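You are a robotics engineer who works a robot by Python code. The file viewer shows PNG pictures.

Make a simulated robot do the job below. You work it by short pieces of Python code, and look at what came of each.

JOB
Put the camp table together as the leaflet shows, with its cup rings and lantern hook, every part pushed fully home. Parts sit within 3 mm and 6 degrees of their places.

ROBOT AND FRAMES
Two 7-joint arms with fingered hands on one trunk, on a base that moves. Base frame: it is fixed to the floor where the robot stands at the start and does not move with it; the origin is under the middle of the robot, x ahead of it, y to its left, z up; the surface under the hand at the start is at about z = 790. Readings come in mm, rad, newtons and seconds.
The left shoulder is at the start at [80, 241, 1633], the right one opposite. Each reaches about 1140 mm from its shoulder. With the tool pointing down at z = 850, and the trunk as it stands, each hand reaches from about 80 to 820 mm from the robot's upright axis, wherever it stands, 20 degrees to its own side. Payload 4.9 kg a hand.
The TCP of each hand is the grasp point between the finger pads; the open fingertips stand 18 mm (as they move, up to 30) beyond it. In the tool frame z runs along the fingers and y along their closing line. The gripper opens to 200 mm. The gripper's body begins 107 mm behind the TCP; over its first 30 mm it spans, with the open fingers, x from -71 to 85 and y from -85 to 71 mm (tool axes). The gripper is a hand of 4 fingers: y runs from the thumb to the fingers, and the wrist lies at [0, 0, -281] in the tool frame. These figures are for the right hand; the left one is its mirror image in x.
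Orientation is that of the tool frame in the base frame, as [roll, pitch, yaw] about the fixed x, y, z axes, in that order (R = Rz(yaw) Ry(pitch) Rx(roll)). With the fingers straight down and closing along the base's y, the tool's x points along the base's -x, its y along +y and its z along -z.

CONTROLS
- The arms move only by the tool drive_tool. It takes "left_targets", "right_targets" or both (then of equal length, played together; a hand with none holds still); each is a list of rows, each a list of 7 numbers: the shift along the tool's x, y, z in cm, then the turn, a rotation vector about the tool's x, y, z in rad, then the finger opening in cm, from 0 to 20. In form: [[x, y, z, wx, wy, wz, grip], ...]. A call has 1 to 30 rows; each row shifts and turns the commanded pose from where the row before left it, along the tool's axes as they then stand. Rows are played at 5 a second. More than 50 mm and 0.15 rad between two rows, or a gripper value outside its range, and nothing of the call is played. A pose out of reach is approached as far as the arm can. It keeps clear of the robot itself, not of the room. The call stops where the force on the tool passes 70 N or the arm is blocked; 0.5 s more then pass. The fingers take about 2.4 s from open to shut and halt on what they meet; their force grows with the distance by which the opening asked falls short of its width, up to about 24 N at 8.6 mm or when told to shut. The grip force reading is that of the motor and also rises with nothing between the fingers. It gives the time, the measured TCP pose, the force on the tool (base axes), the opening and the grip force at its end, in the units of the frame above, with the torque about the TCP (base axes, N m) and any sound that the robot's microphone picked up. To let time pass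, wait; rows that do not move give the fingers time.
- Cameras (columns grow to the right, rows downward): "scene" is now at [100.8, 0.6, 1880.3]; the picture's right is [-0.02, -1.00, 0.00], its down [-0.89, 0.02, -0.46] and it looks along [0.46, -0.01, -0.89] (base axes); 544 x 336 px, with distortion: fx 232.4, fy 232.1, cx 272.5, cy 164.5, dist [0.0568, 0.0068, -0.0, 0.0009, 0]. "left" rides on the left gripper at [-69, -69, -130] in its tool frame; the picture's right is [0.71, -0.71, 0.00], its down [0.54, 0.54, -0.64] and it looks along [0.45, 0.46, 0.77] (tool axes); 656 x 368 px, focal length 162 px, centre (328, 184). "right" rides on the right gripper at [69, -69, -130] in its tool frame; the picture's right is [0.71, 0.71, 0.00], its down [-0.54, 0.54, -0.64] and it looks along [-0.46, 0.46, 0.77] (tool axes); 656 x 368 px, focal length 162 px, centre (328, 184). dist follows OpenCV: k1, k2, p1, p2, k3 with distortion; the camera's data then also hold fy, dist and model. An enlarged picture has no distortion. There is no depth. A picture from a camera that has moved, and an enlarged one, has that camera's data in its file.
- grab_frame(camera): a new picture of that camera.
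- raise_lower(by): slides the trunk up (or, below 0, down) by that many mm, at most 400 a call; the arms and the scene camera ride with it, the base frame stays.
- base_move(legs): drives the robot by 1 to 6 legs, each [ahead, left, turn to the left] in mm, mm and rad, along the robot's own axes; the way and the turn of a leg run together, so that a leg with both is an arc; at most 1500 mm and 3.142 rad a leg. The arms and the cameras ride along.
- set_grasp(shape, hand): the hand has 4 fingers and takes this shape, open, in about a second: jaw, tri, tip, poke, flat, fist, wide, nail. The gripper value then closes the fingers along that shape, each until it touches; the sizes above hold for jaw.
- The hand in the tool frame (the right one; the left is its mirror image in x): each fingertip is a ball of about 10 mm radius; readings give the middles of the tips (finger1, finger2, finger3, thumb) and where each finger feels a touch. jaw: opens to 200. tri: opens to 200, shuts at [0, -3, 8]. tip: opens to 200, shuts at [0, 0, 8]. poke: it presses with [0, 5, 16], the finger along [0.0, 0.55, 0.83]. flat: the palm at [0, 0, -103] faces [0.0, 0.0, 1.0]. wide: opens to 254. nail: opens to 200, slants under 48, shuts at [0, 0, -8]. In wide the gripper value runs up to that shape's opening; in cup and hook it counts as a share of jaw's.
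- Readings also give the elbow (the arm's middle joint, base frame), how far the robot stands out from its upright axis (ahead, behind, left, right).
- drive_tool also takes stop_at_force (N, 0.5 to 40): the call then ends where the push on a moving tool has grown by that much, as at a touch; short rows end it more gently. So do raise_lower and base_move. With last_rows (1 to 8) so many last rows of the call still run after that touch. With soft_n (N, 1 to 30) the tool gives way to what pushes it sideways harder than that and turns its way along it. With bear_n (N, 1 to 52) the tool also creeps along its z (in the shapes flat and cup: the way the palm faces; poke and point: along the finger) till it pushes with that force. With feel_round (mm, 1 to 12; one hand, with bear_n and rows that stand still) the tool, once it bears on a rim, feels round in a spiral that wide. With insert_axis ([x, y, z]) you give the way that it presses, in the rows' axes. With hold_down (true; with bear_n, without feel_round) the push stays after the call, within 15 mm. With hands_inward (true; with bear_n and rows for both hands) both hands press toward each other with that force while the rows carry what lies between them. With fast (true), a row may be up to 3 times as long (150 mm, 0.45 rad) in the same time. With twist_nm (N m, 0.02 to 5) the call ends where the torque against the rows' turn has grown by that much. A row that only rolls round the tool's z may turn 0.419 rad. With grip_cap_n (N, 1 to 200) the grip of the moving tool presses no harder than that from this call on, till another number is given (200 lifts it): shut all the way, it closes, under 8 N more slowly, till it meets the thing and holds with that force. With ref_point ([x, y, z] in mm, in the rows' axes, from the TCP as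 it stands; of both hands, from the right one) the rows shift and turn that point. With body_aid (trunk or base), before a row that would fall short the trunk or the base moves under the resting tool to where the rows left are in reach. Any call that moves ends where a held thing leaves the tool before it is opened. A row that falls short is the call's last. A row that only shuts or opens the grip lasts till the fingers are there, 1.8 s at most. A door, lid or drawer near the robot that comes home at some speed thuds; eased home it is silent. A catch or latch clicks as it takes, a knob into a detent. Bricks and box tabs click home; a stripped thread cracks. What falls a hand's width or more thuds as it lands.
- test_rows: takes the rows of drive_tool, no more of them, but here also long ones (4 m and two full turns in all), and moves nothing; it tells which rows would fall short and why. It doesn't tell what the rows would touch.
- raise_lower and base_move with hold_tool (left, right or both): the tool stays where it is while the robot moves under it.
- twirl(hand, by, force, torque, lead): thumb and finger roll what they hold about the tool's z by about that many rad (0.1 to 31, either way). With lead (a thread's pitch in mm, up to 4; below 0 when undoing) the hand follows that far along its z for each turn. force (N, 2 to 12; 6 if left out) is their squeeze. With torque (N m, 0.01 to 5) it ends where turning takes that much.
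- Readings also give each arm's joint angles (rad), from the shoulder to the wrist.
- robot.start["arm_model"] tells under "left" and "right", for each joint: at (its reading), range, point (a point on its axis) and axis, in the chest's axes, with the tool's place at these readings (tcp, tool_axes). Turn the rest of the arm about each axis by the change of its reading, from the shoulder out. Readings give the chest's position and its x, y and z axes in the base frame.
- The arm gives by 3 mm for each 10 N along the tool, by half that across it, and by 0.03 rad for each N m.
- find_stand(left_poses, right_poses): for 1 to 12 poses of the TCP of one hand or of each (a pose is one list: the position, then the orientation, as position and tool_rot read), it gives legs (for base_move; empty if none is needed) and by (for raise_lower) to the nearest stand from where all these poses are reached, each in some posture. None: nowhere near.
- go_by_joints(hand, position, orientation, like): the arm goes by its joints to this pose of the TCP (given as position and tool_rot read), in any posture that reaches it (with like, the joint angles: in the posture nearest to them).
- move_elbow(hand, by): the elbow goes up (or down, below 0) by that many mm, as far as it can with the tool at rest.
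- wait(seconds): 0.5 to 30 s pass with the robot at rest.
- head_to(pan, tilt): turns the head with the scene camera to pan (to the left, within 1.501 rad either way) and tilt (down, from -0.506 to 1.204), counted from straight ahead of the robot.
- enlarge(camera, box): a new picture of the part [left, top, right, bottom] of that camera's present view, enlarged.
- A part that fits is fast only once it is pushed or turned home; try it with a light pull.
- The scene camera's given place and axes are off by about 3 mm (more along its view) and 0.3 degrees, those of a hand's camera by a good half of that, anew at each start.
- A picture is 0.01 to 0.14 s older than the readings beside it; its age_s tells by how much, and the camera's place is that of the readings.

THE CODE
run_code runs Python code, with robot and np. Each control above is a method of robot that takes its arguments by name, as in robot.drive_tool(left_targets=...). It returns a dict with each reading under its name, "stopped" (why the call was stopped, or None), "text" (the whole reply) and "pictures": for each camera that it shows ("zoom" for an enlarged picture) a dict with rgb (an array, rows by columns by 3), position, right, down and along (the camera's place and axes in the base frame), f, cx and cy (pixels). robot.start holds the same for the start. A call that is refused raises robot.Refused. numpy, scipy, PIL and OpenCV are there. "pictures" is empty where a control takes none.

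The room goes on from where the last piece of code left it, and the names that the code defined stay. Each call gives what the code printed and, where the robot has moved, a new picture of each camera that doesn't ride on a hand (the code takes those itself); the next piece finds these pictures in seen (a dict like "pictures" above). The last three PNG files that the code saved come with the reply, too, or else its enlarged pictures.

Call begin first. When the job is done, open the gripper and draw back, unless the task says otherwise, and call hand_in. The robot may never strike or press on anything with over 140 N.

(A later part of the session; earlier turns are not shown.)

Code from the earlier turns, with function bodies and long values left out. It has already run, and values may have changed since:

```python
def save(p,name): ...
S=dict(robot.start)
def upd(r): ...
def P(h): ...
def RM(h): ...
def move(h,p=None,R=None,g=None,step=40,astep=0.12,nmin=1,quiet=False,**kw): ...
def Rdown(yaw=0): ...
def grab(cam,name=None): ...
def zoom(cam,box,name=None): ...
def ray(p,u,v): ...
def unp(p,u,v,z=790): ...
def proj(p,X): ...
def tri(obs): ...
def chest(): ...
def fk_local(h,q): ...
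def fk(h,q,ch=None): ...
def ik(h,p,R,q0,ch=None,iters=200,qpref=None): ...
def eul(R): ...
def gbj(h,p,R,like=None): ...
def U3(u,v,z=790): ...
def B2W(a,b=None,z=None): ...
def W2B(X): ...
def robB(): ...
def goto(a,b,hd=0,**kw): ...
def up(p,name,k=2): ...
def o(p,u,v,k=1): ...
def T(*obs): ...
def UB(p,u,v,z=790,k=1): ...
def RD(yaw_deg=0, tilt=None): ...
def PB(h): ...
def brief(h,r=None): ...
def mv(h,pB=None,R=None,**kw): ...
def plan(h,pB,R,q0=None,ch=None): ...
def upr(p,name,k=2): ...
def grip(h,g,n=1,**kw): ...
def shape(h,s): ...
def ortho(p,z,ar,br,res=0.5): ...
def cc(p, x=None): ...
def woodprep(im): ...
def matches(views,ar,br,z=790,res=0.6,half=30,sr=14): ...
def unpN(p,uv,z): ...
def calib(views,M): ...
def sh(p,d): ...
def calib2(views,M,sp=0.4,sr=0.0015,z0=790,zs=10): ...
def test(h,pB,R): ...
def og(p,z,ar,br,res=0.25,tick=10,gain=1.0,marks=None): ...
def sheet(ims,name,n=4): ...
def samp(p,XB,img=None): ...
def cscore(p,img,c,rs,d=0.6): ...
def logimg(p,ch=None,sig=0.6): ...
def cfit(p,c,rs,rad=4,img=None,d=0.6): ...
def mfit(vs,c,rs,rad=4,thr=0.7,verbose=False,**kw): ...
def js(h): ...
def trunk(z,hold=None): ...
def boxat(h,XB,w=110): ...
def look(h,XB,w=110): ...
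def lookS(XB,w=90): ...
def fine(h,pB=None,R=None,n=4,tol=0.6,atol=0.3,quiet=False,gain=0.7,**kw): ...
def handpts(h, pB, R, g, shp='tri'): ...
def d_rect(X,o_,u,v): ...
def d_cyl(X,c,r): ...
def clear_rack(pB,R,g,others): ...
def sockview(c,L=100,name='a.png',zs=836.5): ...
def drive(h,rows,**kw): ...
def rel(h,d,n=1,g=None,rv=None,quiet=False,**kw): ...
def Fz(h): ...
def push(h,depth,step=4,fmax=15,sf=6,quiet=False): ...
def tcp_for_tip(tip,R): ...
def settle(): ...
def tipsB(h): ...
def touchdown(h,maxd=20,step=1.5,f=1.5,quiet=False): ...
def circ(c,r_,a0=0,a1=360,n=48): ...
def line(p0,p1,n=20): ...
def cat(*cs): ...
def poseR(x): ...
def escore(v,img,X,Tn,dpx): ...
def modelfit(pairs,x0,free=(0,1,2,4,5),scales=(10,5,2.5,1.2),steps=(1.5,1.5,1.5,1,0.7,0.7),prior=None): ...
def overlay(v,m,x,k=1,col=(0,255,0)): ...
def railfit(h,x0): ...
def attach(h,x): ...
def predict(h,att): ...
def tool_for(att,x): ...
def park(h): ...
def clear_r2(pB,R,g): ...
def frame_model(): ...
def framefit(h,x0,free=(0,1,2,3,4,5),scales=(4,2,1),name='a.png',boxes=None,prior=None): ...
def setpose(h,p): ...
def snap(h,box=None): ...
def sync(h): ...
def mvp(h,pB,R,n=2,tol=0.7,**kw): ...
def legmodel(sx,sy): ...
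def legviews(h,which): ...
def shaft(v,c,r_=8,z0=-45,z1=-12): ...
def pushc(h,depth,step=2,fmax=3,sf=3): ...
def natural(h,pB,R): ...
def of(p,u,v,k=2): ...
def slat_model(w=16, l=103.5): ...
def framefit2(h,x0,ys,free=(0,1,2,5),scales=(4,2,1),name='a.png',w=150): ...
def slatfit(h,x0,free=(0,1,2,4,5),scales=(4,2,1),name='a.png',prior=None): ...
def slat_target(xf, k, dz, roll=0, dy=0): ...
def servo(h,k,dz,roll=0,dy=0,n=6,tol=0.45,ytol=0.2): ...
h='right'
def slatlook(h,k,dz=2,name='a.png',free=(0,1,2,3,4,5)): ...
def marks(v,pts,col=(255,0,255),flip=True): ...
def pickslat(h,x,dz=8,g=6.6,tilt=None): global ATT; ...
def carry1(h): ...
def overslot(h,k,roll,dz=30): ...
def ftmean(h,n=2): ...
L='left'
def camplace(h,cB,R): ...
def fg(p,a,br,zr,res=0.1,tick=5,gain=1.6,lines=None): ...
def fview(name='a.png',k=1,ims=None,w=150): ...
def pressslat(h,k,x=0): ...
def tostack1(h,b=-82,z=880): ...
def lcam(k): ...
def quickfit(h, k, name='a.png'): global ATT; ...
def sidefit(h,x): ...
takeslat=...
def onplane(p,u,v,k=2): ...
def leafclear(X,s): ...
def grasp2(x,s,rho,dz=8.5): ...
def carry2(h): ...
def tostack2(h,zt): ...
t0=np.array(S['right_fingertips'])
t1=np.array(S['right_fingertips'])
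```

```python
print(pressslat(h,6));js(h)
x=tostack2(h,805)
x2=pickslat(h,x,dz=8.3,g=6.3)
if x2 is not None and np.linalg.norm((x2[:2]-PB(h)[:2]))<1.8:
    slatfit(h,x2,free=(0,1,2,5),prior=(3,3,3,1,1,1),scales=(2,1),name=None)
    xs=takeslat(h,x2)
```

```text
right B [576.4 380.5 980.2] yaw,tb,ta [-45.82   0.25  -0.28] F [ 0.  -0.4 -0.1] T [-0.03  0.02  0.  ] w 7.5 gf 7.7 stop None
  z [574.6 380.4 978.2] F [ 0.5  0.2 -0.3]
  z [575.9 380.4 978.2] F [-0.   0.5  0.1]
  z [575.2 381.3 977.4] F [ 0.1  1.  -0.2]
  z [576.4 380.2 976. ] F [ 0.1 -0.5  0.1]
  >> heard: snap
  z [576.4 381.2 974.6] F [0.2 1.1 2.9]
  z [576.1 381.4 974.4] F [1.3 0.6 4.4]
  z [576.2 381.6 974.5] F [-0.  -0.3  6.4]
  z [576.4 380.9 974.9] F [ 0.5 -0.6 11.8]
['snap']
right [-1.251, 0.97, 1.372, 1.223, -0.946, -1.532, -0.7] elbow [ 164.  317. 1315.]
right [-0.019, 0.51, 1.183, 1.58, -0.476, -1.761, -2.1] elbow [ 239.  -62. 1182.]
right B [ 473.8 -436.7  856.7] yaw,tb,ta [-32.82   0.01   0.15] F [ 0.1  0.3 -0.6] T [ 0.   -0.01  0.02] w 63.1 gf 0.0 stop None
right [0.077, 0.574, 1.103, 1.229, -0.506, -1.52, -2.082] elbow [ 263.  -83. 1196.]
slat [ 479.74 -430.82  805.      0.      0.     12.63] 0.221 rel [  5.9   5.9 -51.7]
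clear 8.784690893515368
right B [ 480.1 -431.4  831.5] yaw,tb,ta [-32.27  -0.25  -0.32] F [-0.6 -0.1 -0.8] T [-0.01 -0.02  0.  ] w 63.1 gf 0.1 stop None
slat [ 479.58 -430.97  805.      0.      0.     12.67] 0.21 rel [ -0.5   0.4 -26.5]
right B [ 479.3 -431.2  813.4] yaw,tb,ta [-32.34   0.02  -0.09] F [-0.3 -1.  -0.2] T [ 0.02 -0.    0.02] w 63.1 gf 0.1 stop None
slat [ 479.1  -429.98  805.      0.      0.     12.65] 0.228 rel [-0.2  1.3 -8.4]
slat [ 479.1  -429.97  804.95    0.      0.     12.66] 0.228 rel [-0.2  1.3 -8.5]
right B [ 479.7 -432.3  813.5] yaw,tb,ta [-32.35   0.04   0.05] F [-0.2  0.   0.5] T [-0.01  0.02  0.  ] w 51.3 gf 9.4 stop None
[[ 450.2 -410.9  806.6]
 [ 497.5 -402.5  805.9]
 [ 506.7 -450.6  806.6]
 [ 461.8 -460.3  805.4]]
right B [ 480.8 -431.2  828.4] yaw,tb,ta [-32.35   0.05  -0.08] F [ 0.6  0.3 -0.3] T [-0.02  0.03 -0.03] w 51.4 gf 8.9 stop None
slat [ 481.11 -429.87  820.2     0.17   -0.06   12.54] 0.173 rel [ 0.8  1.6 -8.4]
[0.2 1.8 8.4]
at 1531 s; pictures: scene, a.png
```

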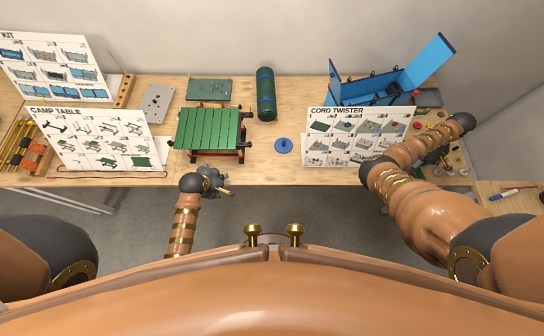

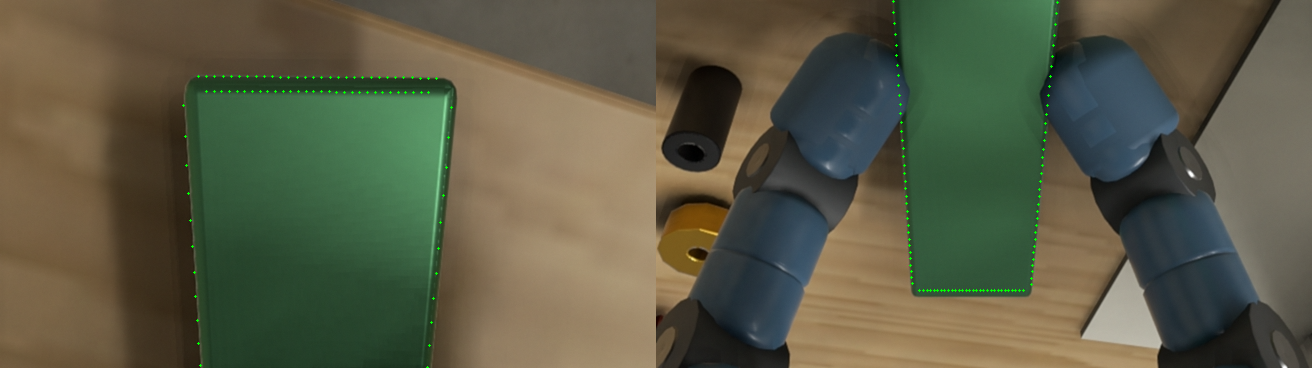

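```python
carry2(h);lcam(7);overslot(h,7,11);js(h)
xs,xf=servo(h,7,12,11,-2.9,tol=0.55,ytol=0.35,n=5)
sheet([fview(k=7)],'b.png',1)
```

```text
right [-1.461, 0.864, 1.552, 1.719, -0.874, -1.676, -0.915] elbow [  85.  309. 1273.]
right B [574.4 343.1 991.1] yaw,tb,ta [-45.59  -0.17  11.03] F [ 0.4 -0.1  0.2] T [0.03 0.01 0.  ] w 51.6 gf 8.8 stop None
right [-1.267, 0.958, 1.504, 1.417, -0.764, -1.562, -0.927] elbow [ 158.  310. 1304.]
  slat-home [ 0.34  0.3  31.07] roll,pitch [11.11 -0.11] dyaw 0.11 | frame [578.2 473.8 945.8   0.    0.   -0.8] s 0.27 0.18
  slat-home [ 0.58 -2.84 12.03] roll,pitch [11.11  0.38] dyaw 0.2 | frame [576.9 473.1 945.8   0.    0.   -0.8] s 0.25 0.2
  slat-home [ 0.16 -3.37 10.58] roll,pitch [10.99  0.08] dyaw 0.09 | frame [577.8 473.2 945.8   0.    0.   -0.8] s 0.25 0.21
  slat-home [-0.88 -3.15 12.17] roll,pitch [11.01  0.04] dyaw 0.17 | frame [578.2 473.7 945.8   0.    0.   -0.8] s 0.25 0.21
  slat-home [ 0.03 -3.   12.23] roll,pitch [10.9  0.2] dyaw -0.31 | frame [576.7 473.1 945.8   0.    0.   -0.8] s 0.25 0.21
at 1551 s; pictures: scene, a.png, b.png
```

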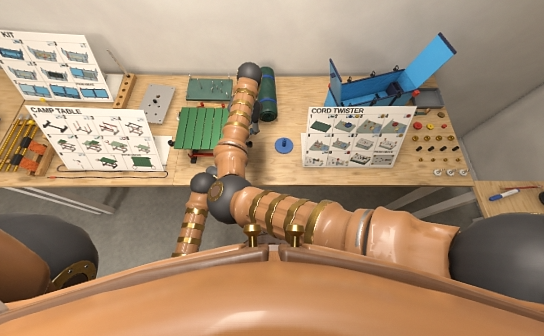

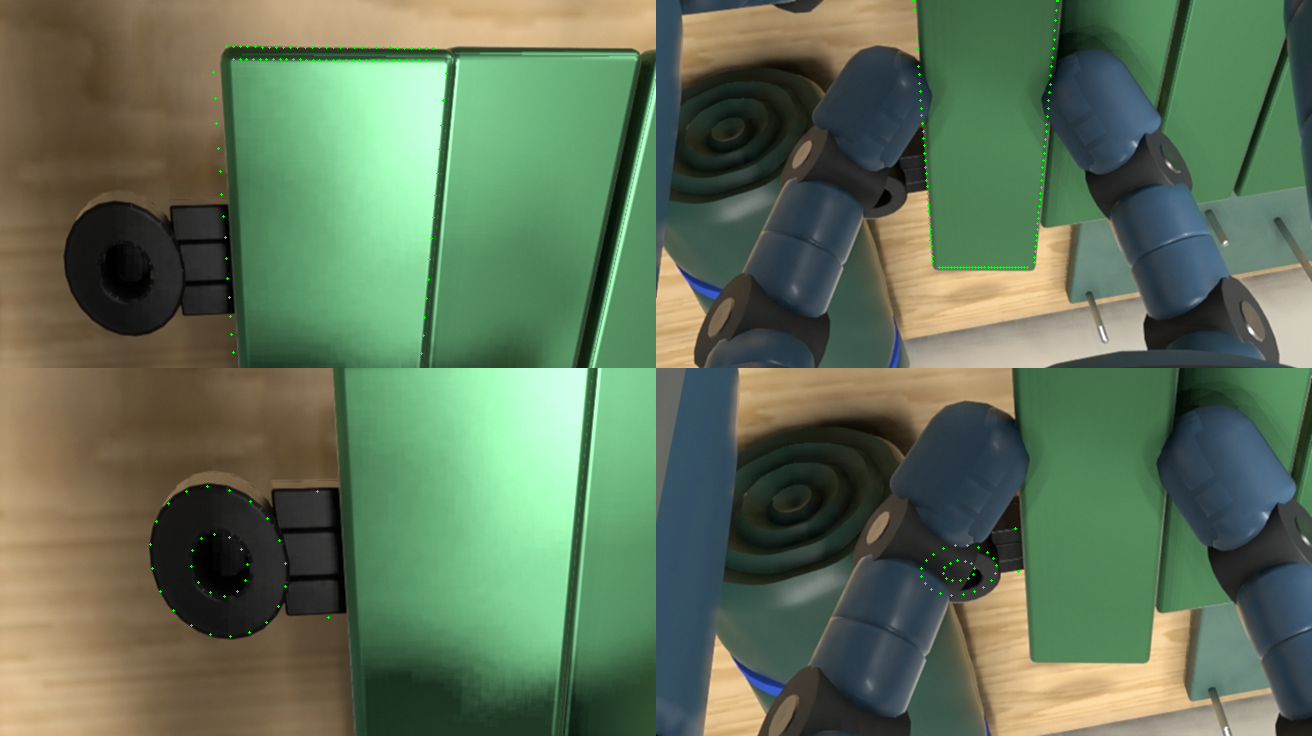

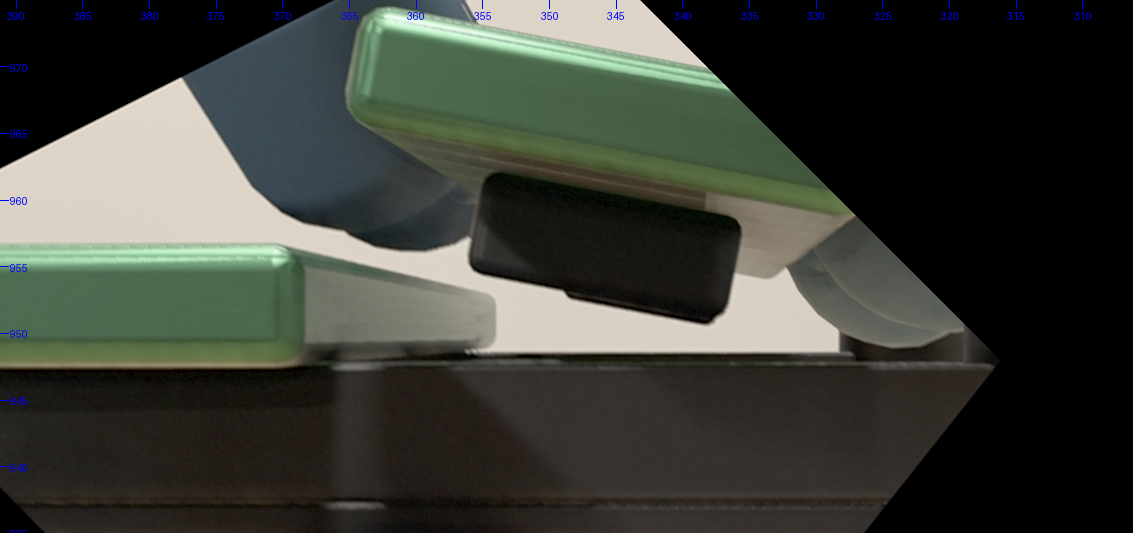

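```python
rel(h,[0,-0.25,0],1,rv=[0,0.3,0.6]);i1=fview(k=7)
pushc(h,7,step=1.2,fmax=1.5,sf=2.5);xs,xf=quickfit(h,7,name=None)
sheet([i1,fview(k=7)],'b.png',1)
```

```text
right B [574.  339.3 974.9] yaw,tb,ta [-45.53   0.17  10.71] F [-0.2 -0.6 -0.2] T [0.01 0.   0.  ] w 51.1 gf 9.1 stop None
  z [573.4 340.5 973.9] F [-0.3  0.9  0.1] T [0.02 0.02 0.01] 
  z [574.7 339.4 972. ] F [0.1 0.7 0.3] T [-0.01 -0.    0.  ] 
  z [574.1 339.5 971.3] F [ 0.2 -0.3  0. ] T [ 0.01 -0.02  0.02] 
  z [574.7 338.8 970.8] F [-0.1  0.2  0.7] T [-0.04  0.04  0.05] 
  z [574.2 338.9 970.5] F [-0.4 -0.1  0.6] T [ 0.01 -0.01  0.01] STOP
  slat-home [-0.27 -3.31  8.74] roll,pitch [10.83  0.18] dyaw 0.22 | frame [577.6 473.6 945.8   0.    0.   -0.8] s 0.23 0.2
at 1556 s; pictures: scene, b.png
```

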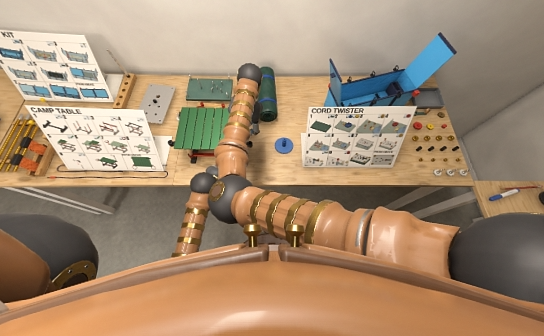

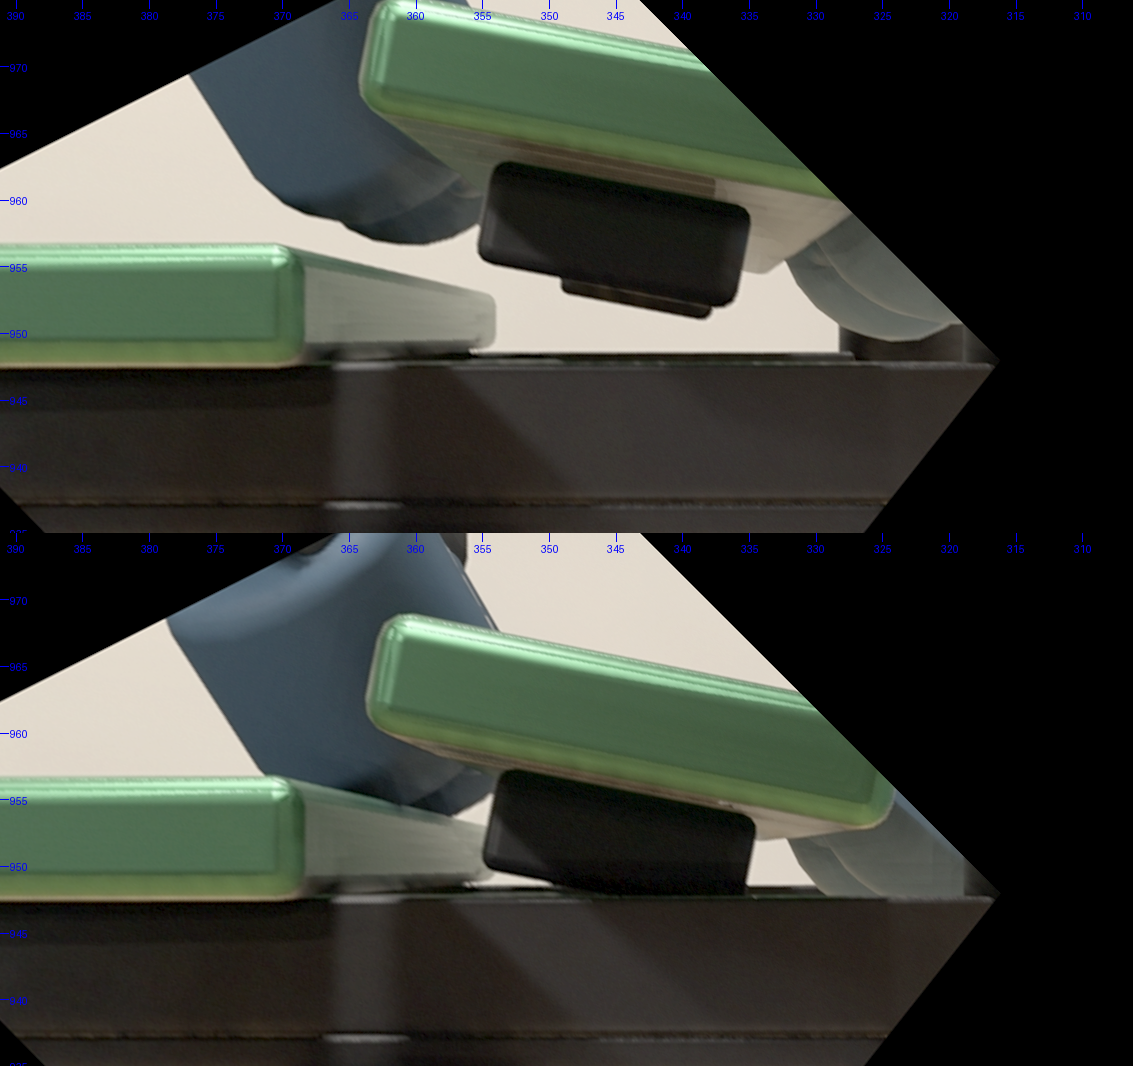

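```python
rel(h,[0.2,0.6,0.6],1);i1=fview(k=7)
rel(h,[0,0,-0.3],1,rv=[0,0.7,0],stop_at_force=2.5);print(ftmean(h));xs,xf=quickfit(h,7)
sheet([i1,fview(k=7)],'b.png',1)
```

```text
right B [573.6 340.2 970.5] yaw,tb,ta [-45.53   0.17  10.71] F [-0.3 -0.4 -0.1] T [0.03 0.01 0.03] w 51.5 gf 9.4 stop None
right B [573.6 340.2 970.5] yaw,tb,ta [-45.74   0.74  10.59] F [ 0.2  0.6 -0.7] T [-0.01  0.01 -0.04] w 51.5 gf 9.4 stop None
(array([ 0.05719045, -0.19164878, -0.4       ]), array([ 0.01437366,  0.00428928, -0.02      ]))
  slat-home [-0.22 -1.96  8.81] roll,pitch [10.77  0.78] dyaw 0.31 | frame [576.9 472.8 945.8   0.    0.   -0.8] s 0.22 0.2
at 1559 s; pictures: scene, a.png, b.png
```

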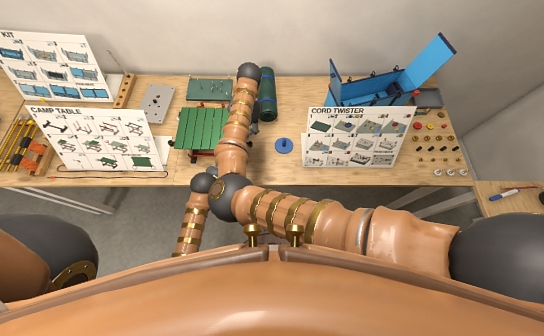

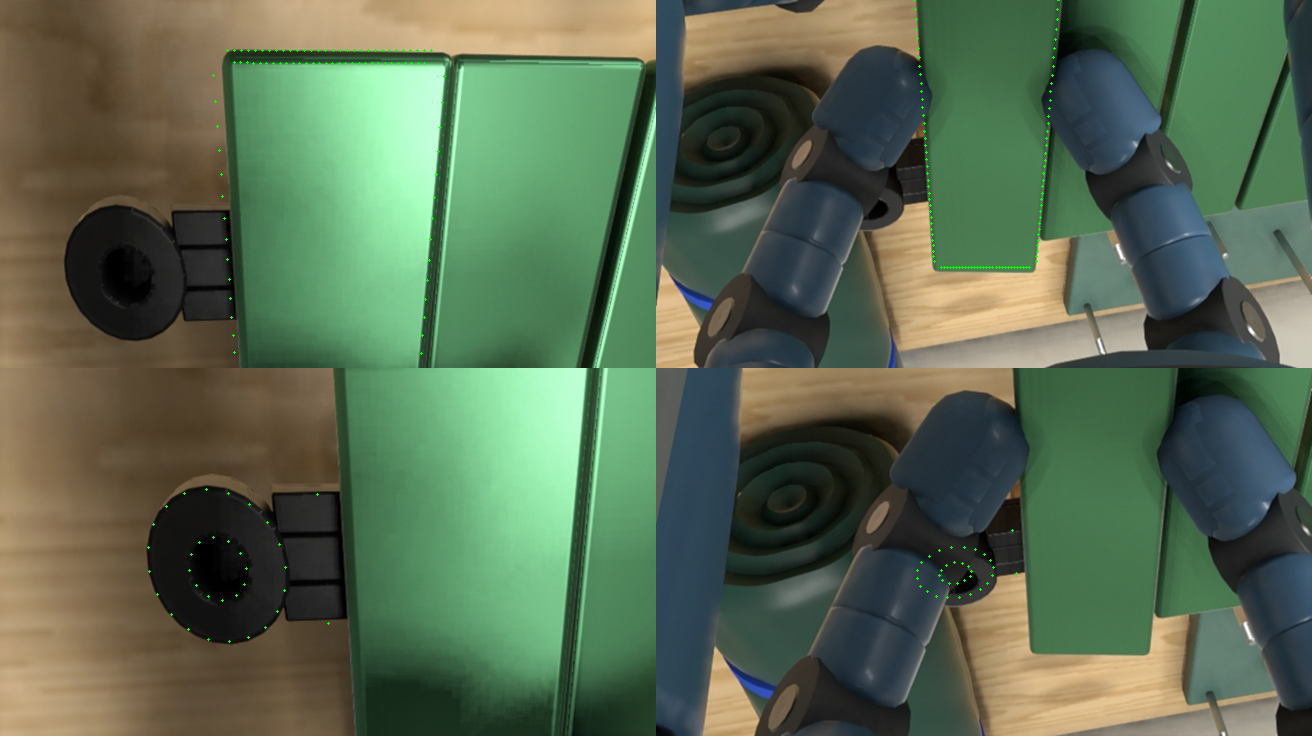

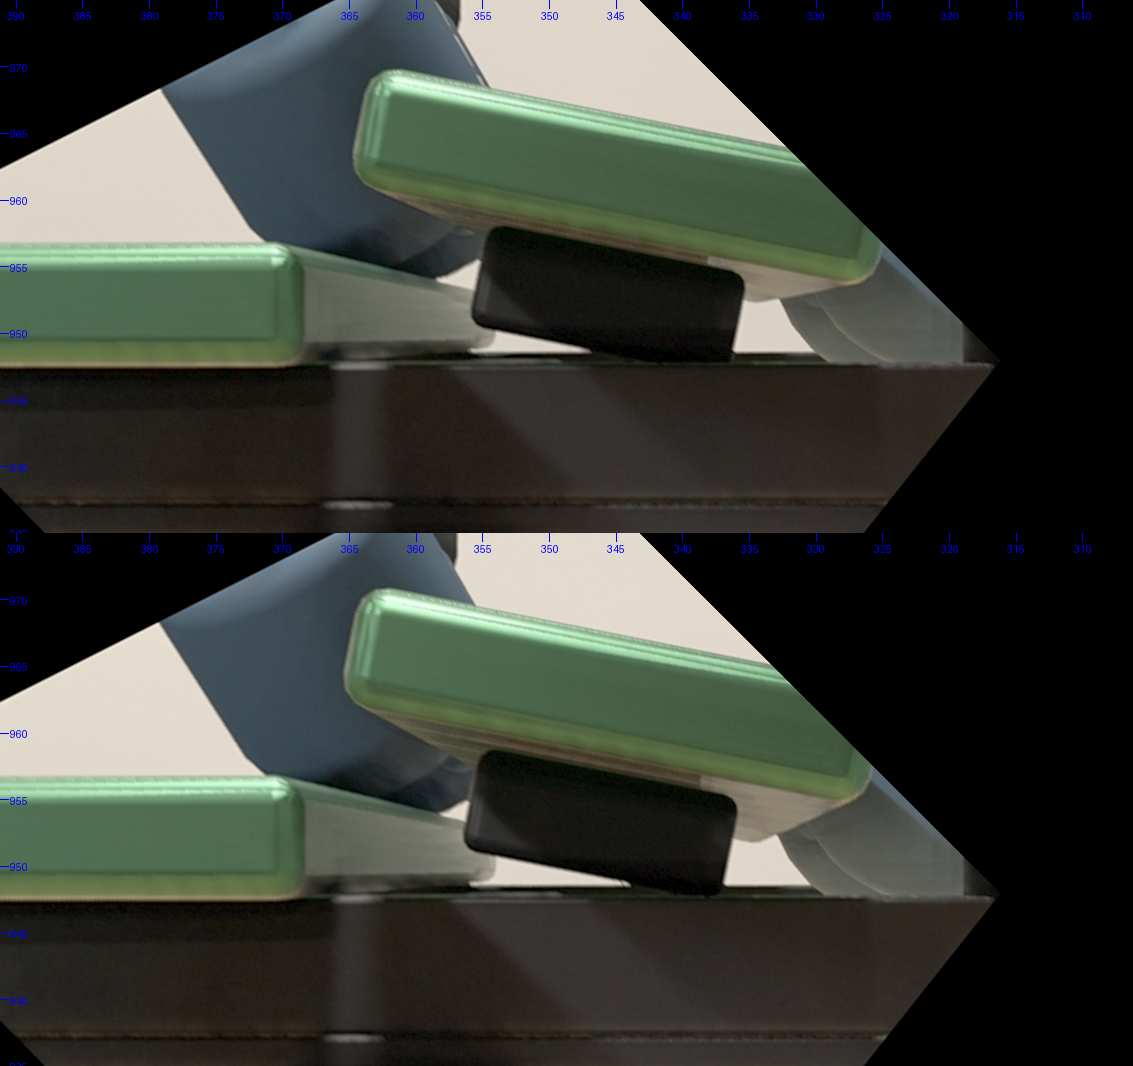

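```python
rel(h,[0.2,0,3],1,quiet=True);rel(h,[0,-2.0,0],2,rv=[3,0,0.4]);xs,xf=quickfit(h,7,name=None)
sheet([fview(k=7)],'b.png',1)
```

```text
right B [573.7 338.5 974.5] yaw,tb,ta [-45.19   0.74  13.8 ] F [1.3 0.1 0.3] T [-0.04 -0.01 -0.02] w 50.6 gf 9.0 stop None
  slat-home [ 0.79 -3.8  11.41] roll,pitch [14.02  0.95] dyaw 0.61 | frame [577.3 474.3 945.8   0.    0.   -0.8] s 0.23 0.22
at 1561 s; pictures: scene, b.png
```

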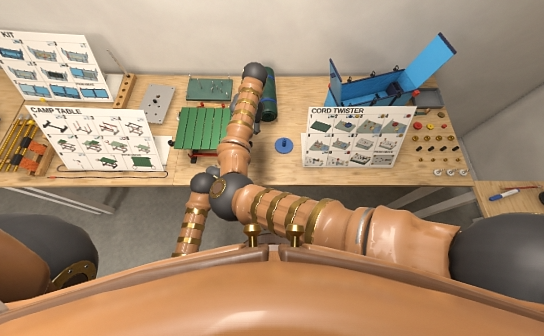

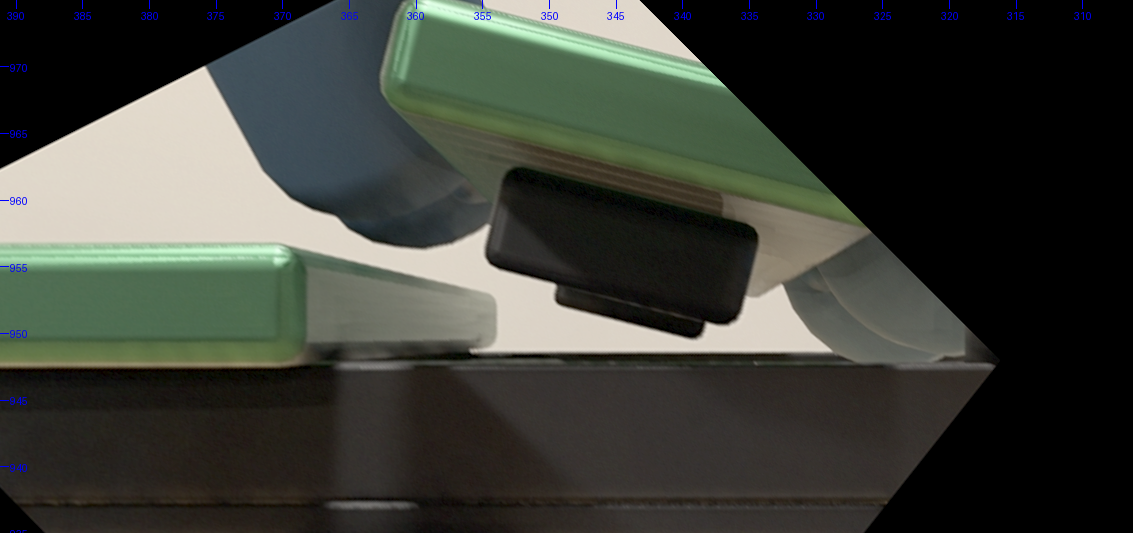

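```python
rel(h,[-0.7,0,0],1,rv=[0,-0.15,-0.1],quiet=True);xs,xf=quickfit(h,7,name=None)
pushc(h,7,step=1.2,fmax=1.5,sf=2.5);xs,xf=quickfit(h,7,name=None)
sheet([fview(k=7)],'b.png',1)
```

```text
slat-home [ 0.02 -4.64 11.65] roll,pitch [13.97  0.79] dyaw 0.75 | frame [576.5 474.2 945.8   0.    0.   -0.8] s 0.23 0.22
  z [573.1 336.1 971.8] F [ 0.  -0.4 -0.2] T [-0.01 -0.02  0.02] 
  z [573.7 338.3 969.5] F [-0.4  0.9 -0.8] T [-0.02  0.02 -0.03] 
  z [574.6 337.2 968.7] F [-0.  -0.3 -0.2] T [-0.01  0.01  0.01] 
  z [573.5 337.8 967.8] F [ 0.3  0.3 -0.1] T [ 0.01 -0.02  0.  ] STOP
  slat-home [-0.47 -4.39  6.15] roll,pitch [13.97  0.79] dyaw 0.7 | frame [577.1 474.1 945.8   0.    0.   -0.8] s 0.24 0.22
at 1565 s; pictures: scene, b.png
```

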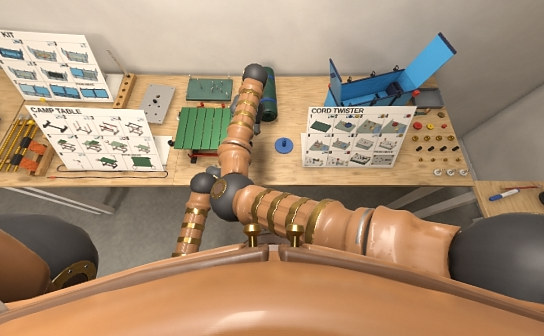

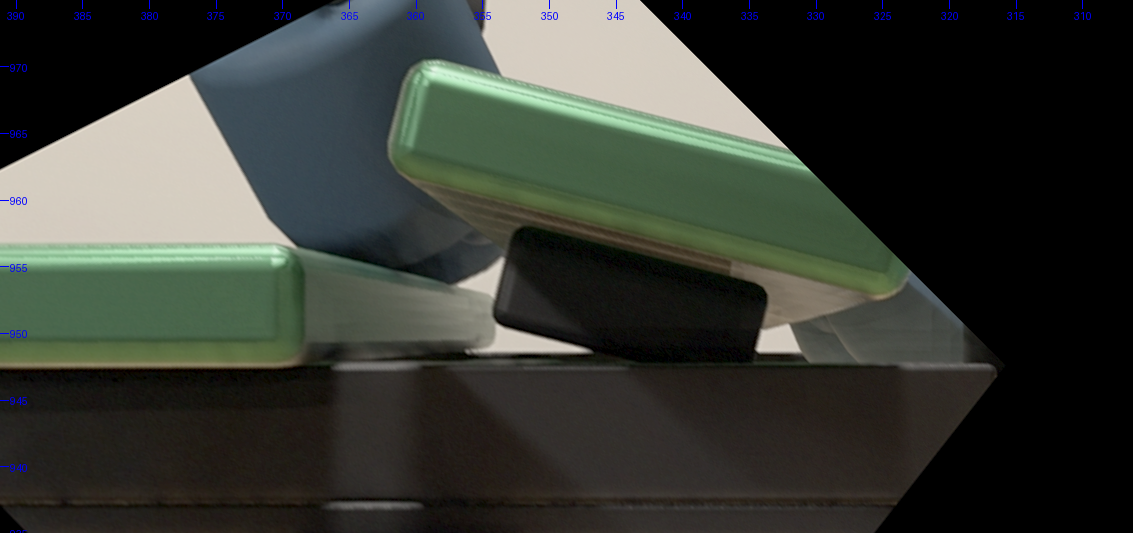

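```python
rel(h,[0.2,0.4,0],1,quiet=True);grip(h,6.3,4);brief(h);rel(h,[0,0,14],2);sheet([fview(k=7)],'b.png',1)
```

```text
right B [573.8 338.2 968.4] yaw,tb,ta [-45.27   0.76  13.92] F [ 0.7 -1.2  1.8] T [ 0.08 -0.11 -0.02] w 63.4 gf 0.1 stop None
right B [573.8 337.7 983.9] yaw,tb,ta [-45.27   0.8   13.88] F [-0.5 -0.  -0.7] T [-0.04  0.02  0.  ] w 62.5 gf 0.0 stop None
at 1568 s; pictures: scene, b.png
```

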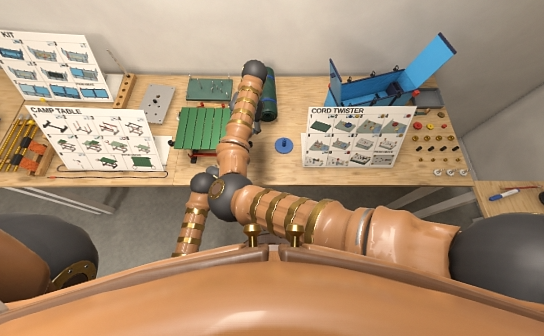

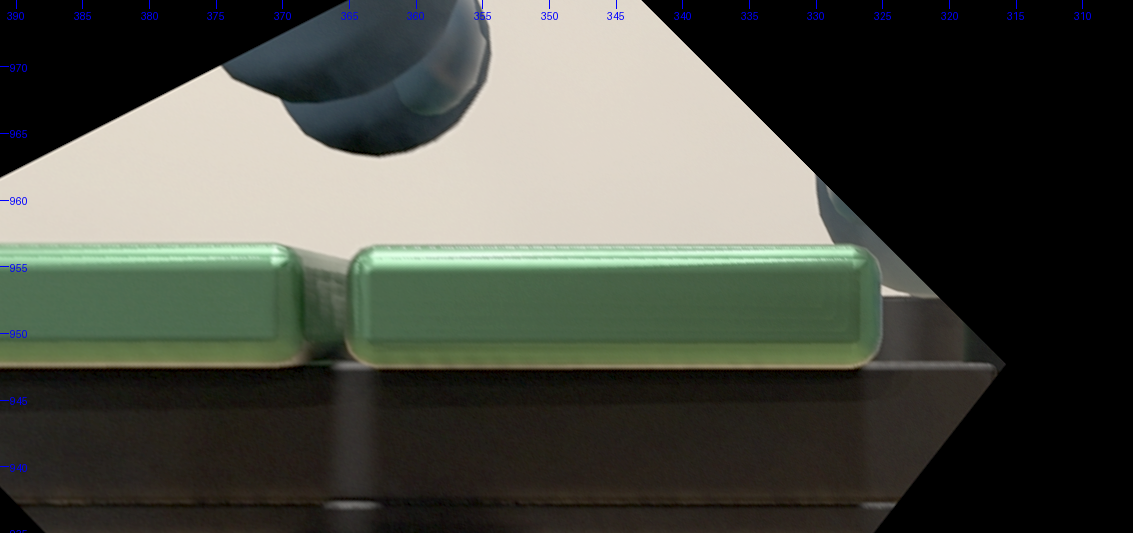

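```python
print(pressslat(h,7));js(h)
grip(h,4,2)
mv(h,[520,200,1030],RD(-50),quiet=True);upd(robot.move_elbow(hand=h,by=-200));js(h)
mv(h,[400,-150,980],RD(-60),quiet=True);mv(h,[260,-380,940],RD(-70),quiet=True);mv(h,[80,-450,930],RD(-90));js(h)
mv(L,[330,520,900],RD(-90),quiet=True);mv(L,[330,760,930],RD(-135));js(L);sync(L)
p=snap(L);upr(p,'b.png',2)
up(lookS(np.array([640,470,900.]),130),'a.png',2)
```

```text
right B [574.3 341.8 981.3] yaw,tb,ta [-45.67  -0.01  -0.05] F [ 0.4 -0.5 -0.1] T [ 0.02 -0.02 -0.03] w 5.2 gf 0.1 stop None
  z [576.2 343.  979.7] F [ 0.7 -0.3  0. ]
  z [577.1 342.7 977.7] F [ 0.6  0.5 -0.4]
  z [576.4 341.7 976.5] F [ 0.2  0.5 -0.9]
  z [576.3 342.4 975.5] F [0.9 1.  2. ]
  >> heard: snap
  z [576.4 343.  975.6] F [ 0.2 -0.1  3.9]
  z [575.9 343.2 973.9] F [-0.   0.7  9.3]
['snap']
right [-1.264, 0.939, 1.393, 1.323, -0.916, -1.562, -0.777] elbow [ 160.  310. 1302.]
right [-1.147, 0.461, 0.953, 1.759, -0.415, -2.007, -0.642] elbow [ 127.  161. 1169.]
right B [  78.6 -448.   931.9] yaw,tb,ta [-89.82  -0.09   0.06] F [-0.   0.7  0. ] T [-0.02  0.05 -0.04] w 39.2 gf 0.0 stop None
right [-0.929, 0.052, 2.358, 1.948, -0.038, -1.909, -1.454] elbow [  26.  -46. 1114.]
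left B [329.3 762.4 930.8] yaw,tb,ta [-135.42    0.06   -0.59] F [0.2 0.2 0.1] T [-0.    0.05 -0.01] w 29.8 gf 0.1 stop None
left [-0.136, -0.009, 0.909, 1.913, 0.016, -1.915, -1.553] elbow [  36.  484. 1117.]
at 1594 s; pictures: scene, b.png, a.png
```

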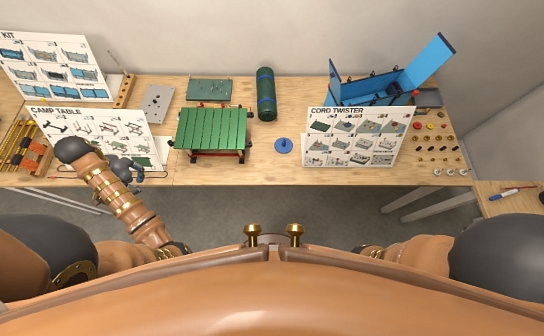

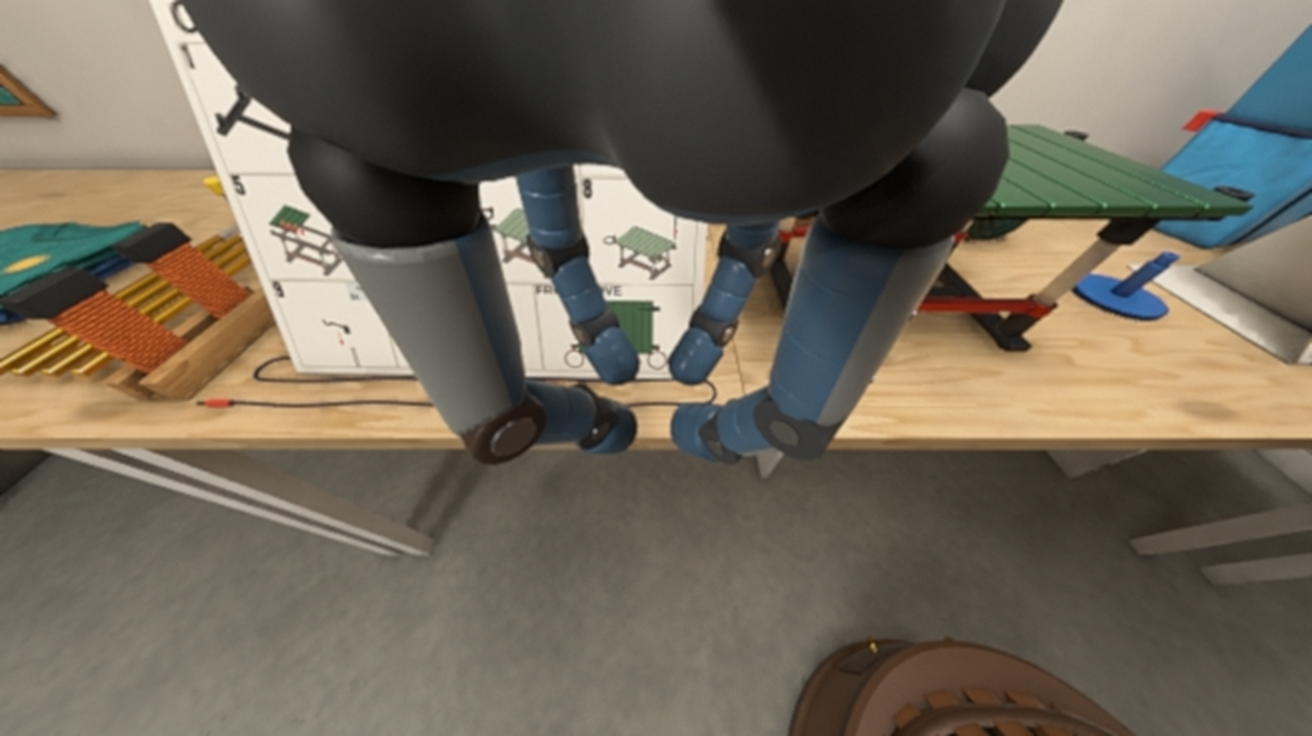

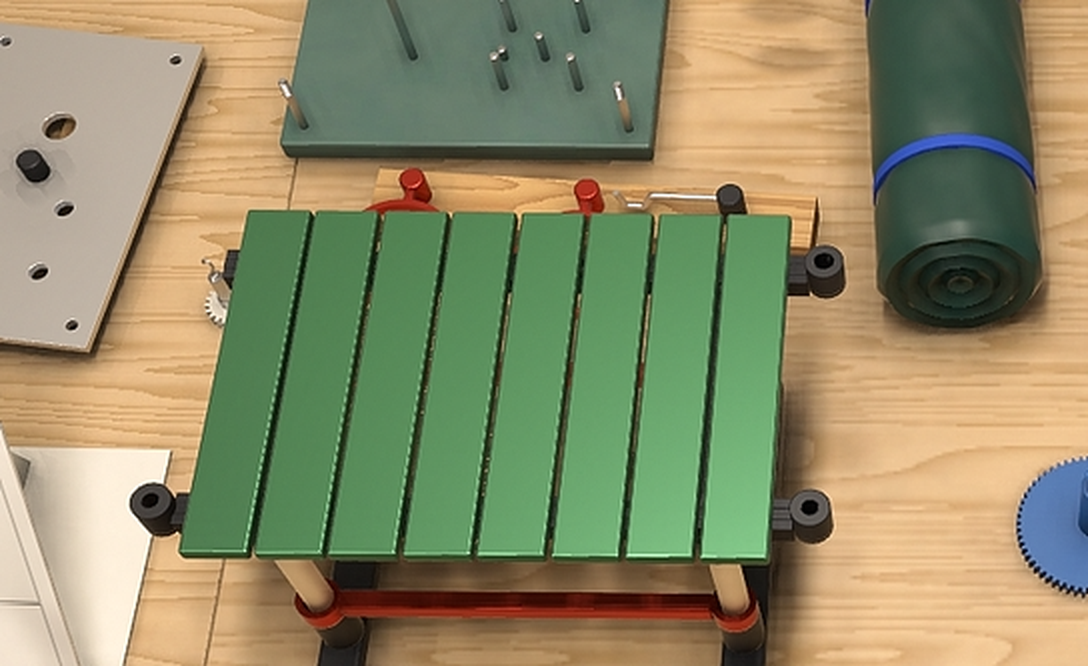

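```python
mv(L,[370,640,980],RD(-135),quiet=True)
z1=lookS(np.array([480,830,850.]),90);z2=lookS(np.array([480,1020,850.]),90)
sheet([z1['rgb'],z2['rgb']],'c.png',2)
goto(-69,330);mv(L,[480,560,1040],RD(-135),quiet=True);goto(30,330)
mv(L,[790,500,1010],RD(-135));js(L);grip(L,10,2);sync(L)
r1=snap(L);upr(r1,'b.png',2)
w1=look(L,np.array([800,480,820.]),200);upr(w1,'a.png',2)
```

```text
base [-68.489 326.029  -0.004] None
  !! left hand out of reach, approached as far as the arm can: row 6 (row 6: joint 1, 6 at its end (1 is at the shoulder); short by 31.0 mm and 0.0 rad)
base [ 32.153 327.99   -0.003] None
  !! left hand out of reach, approached as far as the arm can: row 1 (row 1: joint 1, 6 at its end (1 is at the shoulder); short by 34.0 mm and 0.0 rad)
left B [ 563.7  587.1 1031.2] yaw,tb,ta [-135.02   -0.31   -0.06] F [-0.2 -0.5 -0.8] T [-0.    0.01  0.03] w 29.8 gf 0.0 stop None
left [-1.855, -0.49, 1.593, 2.063, 0.546, -2.007, -0.271] elbow [ 210.  762. 1168.]
at 1605 s; pictures: scene, c.png, b.png, a.png
```

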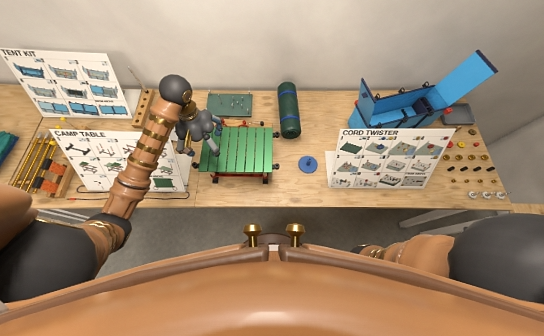

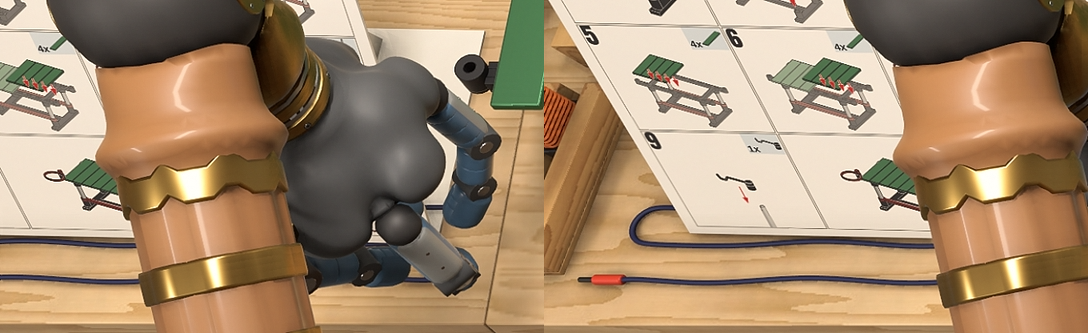

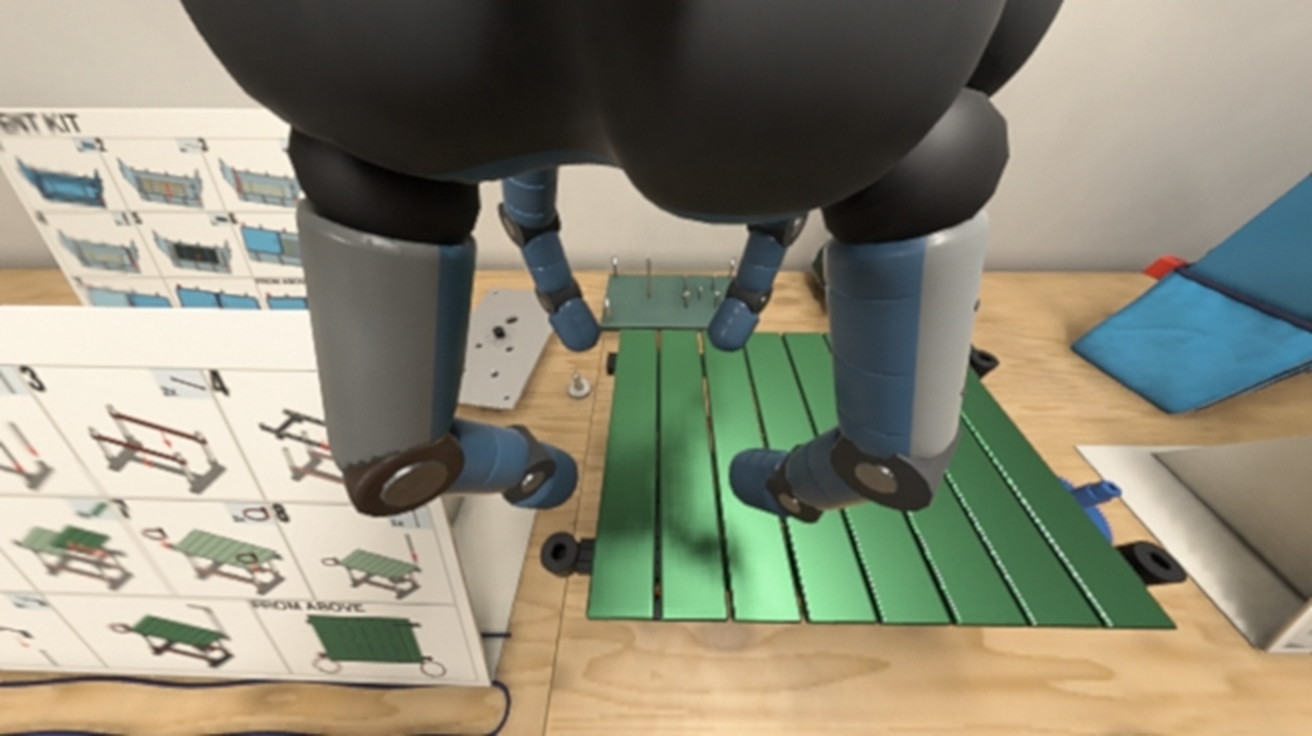

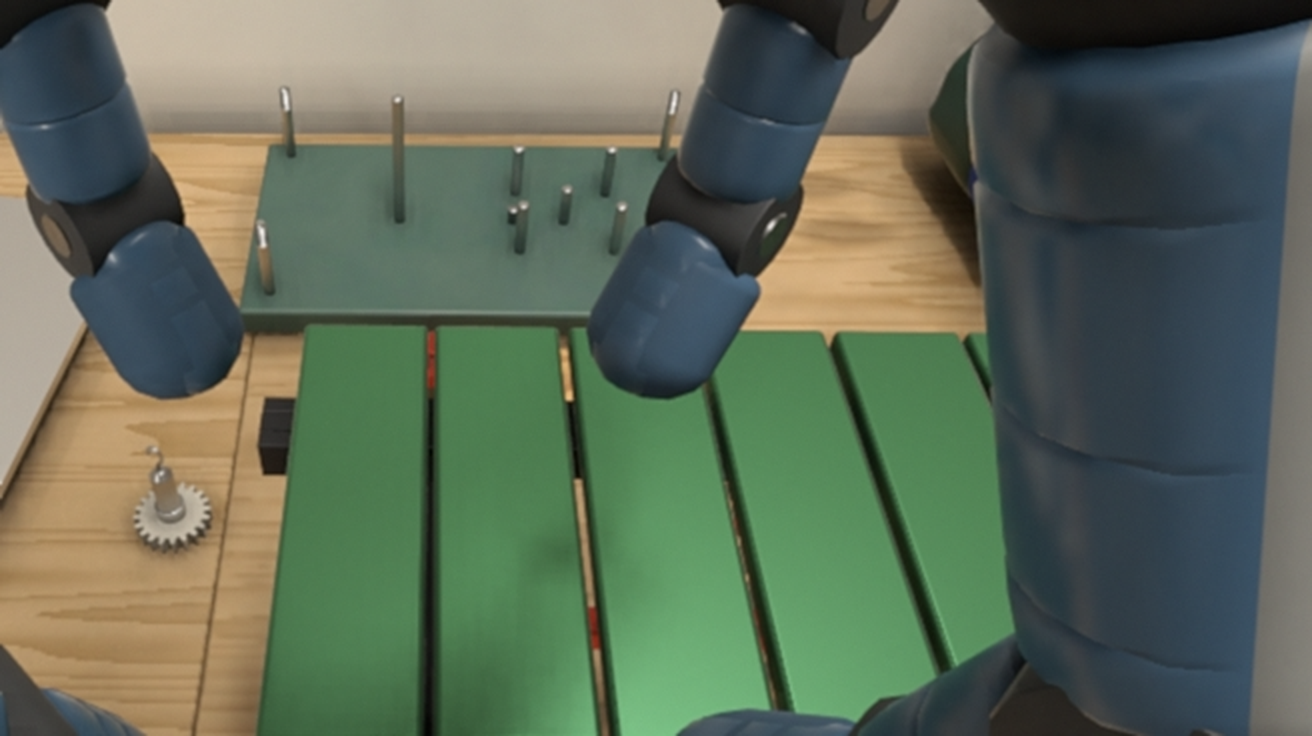

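```python
z1=zoom(L,[400,15,656,140]);upr(z1,'c.png',2)
goto(-90,330)
mv(L,[400,640,960],RD(-135));js(L);mv(L,[350,800,930],RD(-120),quiet=True);mv(L,[190,930,920],RD(-90));js(L)
q0=np.array(S[L+'_joint angles']);tp=np.array([240,980,920.])
q=plan(L,tp,RD(-90),[-0.5,0.2,q0[0]+q0[2]+0.5,1.8,0,-1.85,q0[6]])
print(np.array([W2B(fk(L,q0+(q-q0)*t)[0]).round() for t in np.linspace(0,1,7)]))
```

```text
base [-90.311 330.266   0.002] None
left B [398.4 641.  961.5] yaw,tb,ta [-134.91   -0.23   -0.06] F [-0.   0.4  0.1] T [ 0.    0.02 -0.01] w 100.1 gf 0.1 stop None
left [-1.518, -0.553, 1.269, 2.039, 0.543, -1.812, -0.34] elbow [  18.  797. 1175.]
left B [190.2 928.7 920.2] yaw,tb,ta [-89.76  -0.32  -0.06] F [0.3 0.3 0.1] T [ 0.01 -0.01 -0.03] w 100.1 gf 0.1 stop None
left [-0.717, -0.738, 1.147, 1.97, 0.661, -1.599, -0.276] elbow [-201.  792. 1221.]
q [ 0.03  0.14  1.09  1.79 -0.14 -1.86 -1.15] err 0.0 0.0 elbow [  69.  610. 1124.] wrist [ 240.  980. 1201.]
[[187. 928. 922.]
 [186. 924. 901.]
 [191. 922. 887.]
 [201. 926. 881.]
 [215. 936. 884.]
 [229. 954. 897.]
 [240. 980. 920.]]
at 1611 s; pictures: scene, c.png
```

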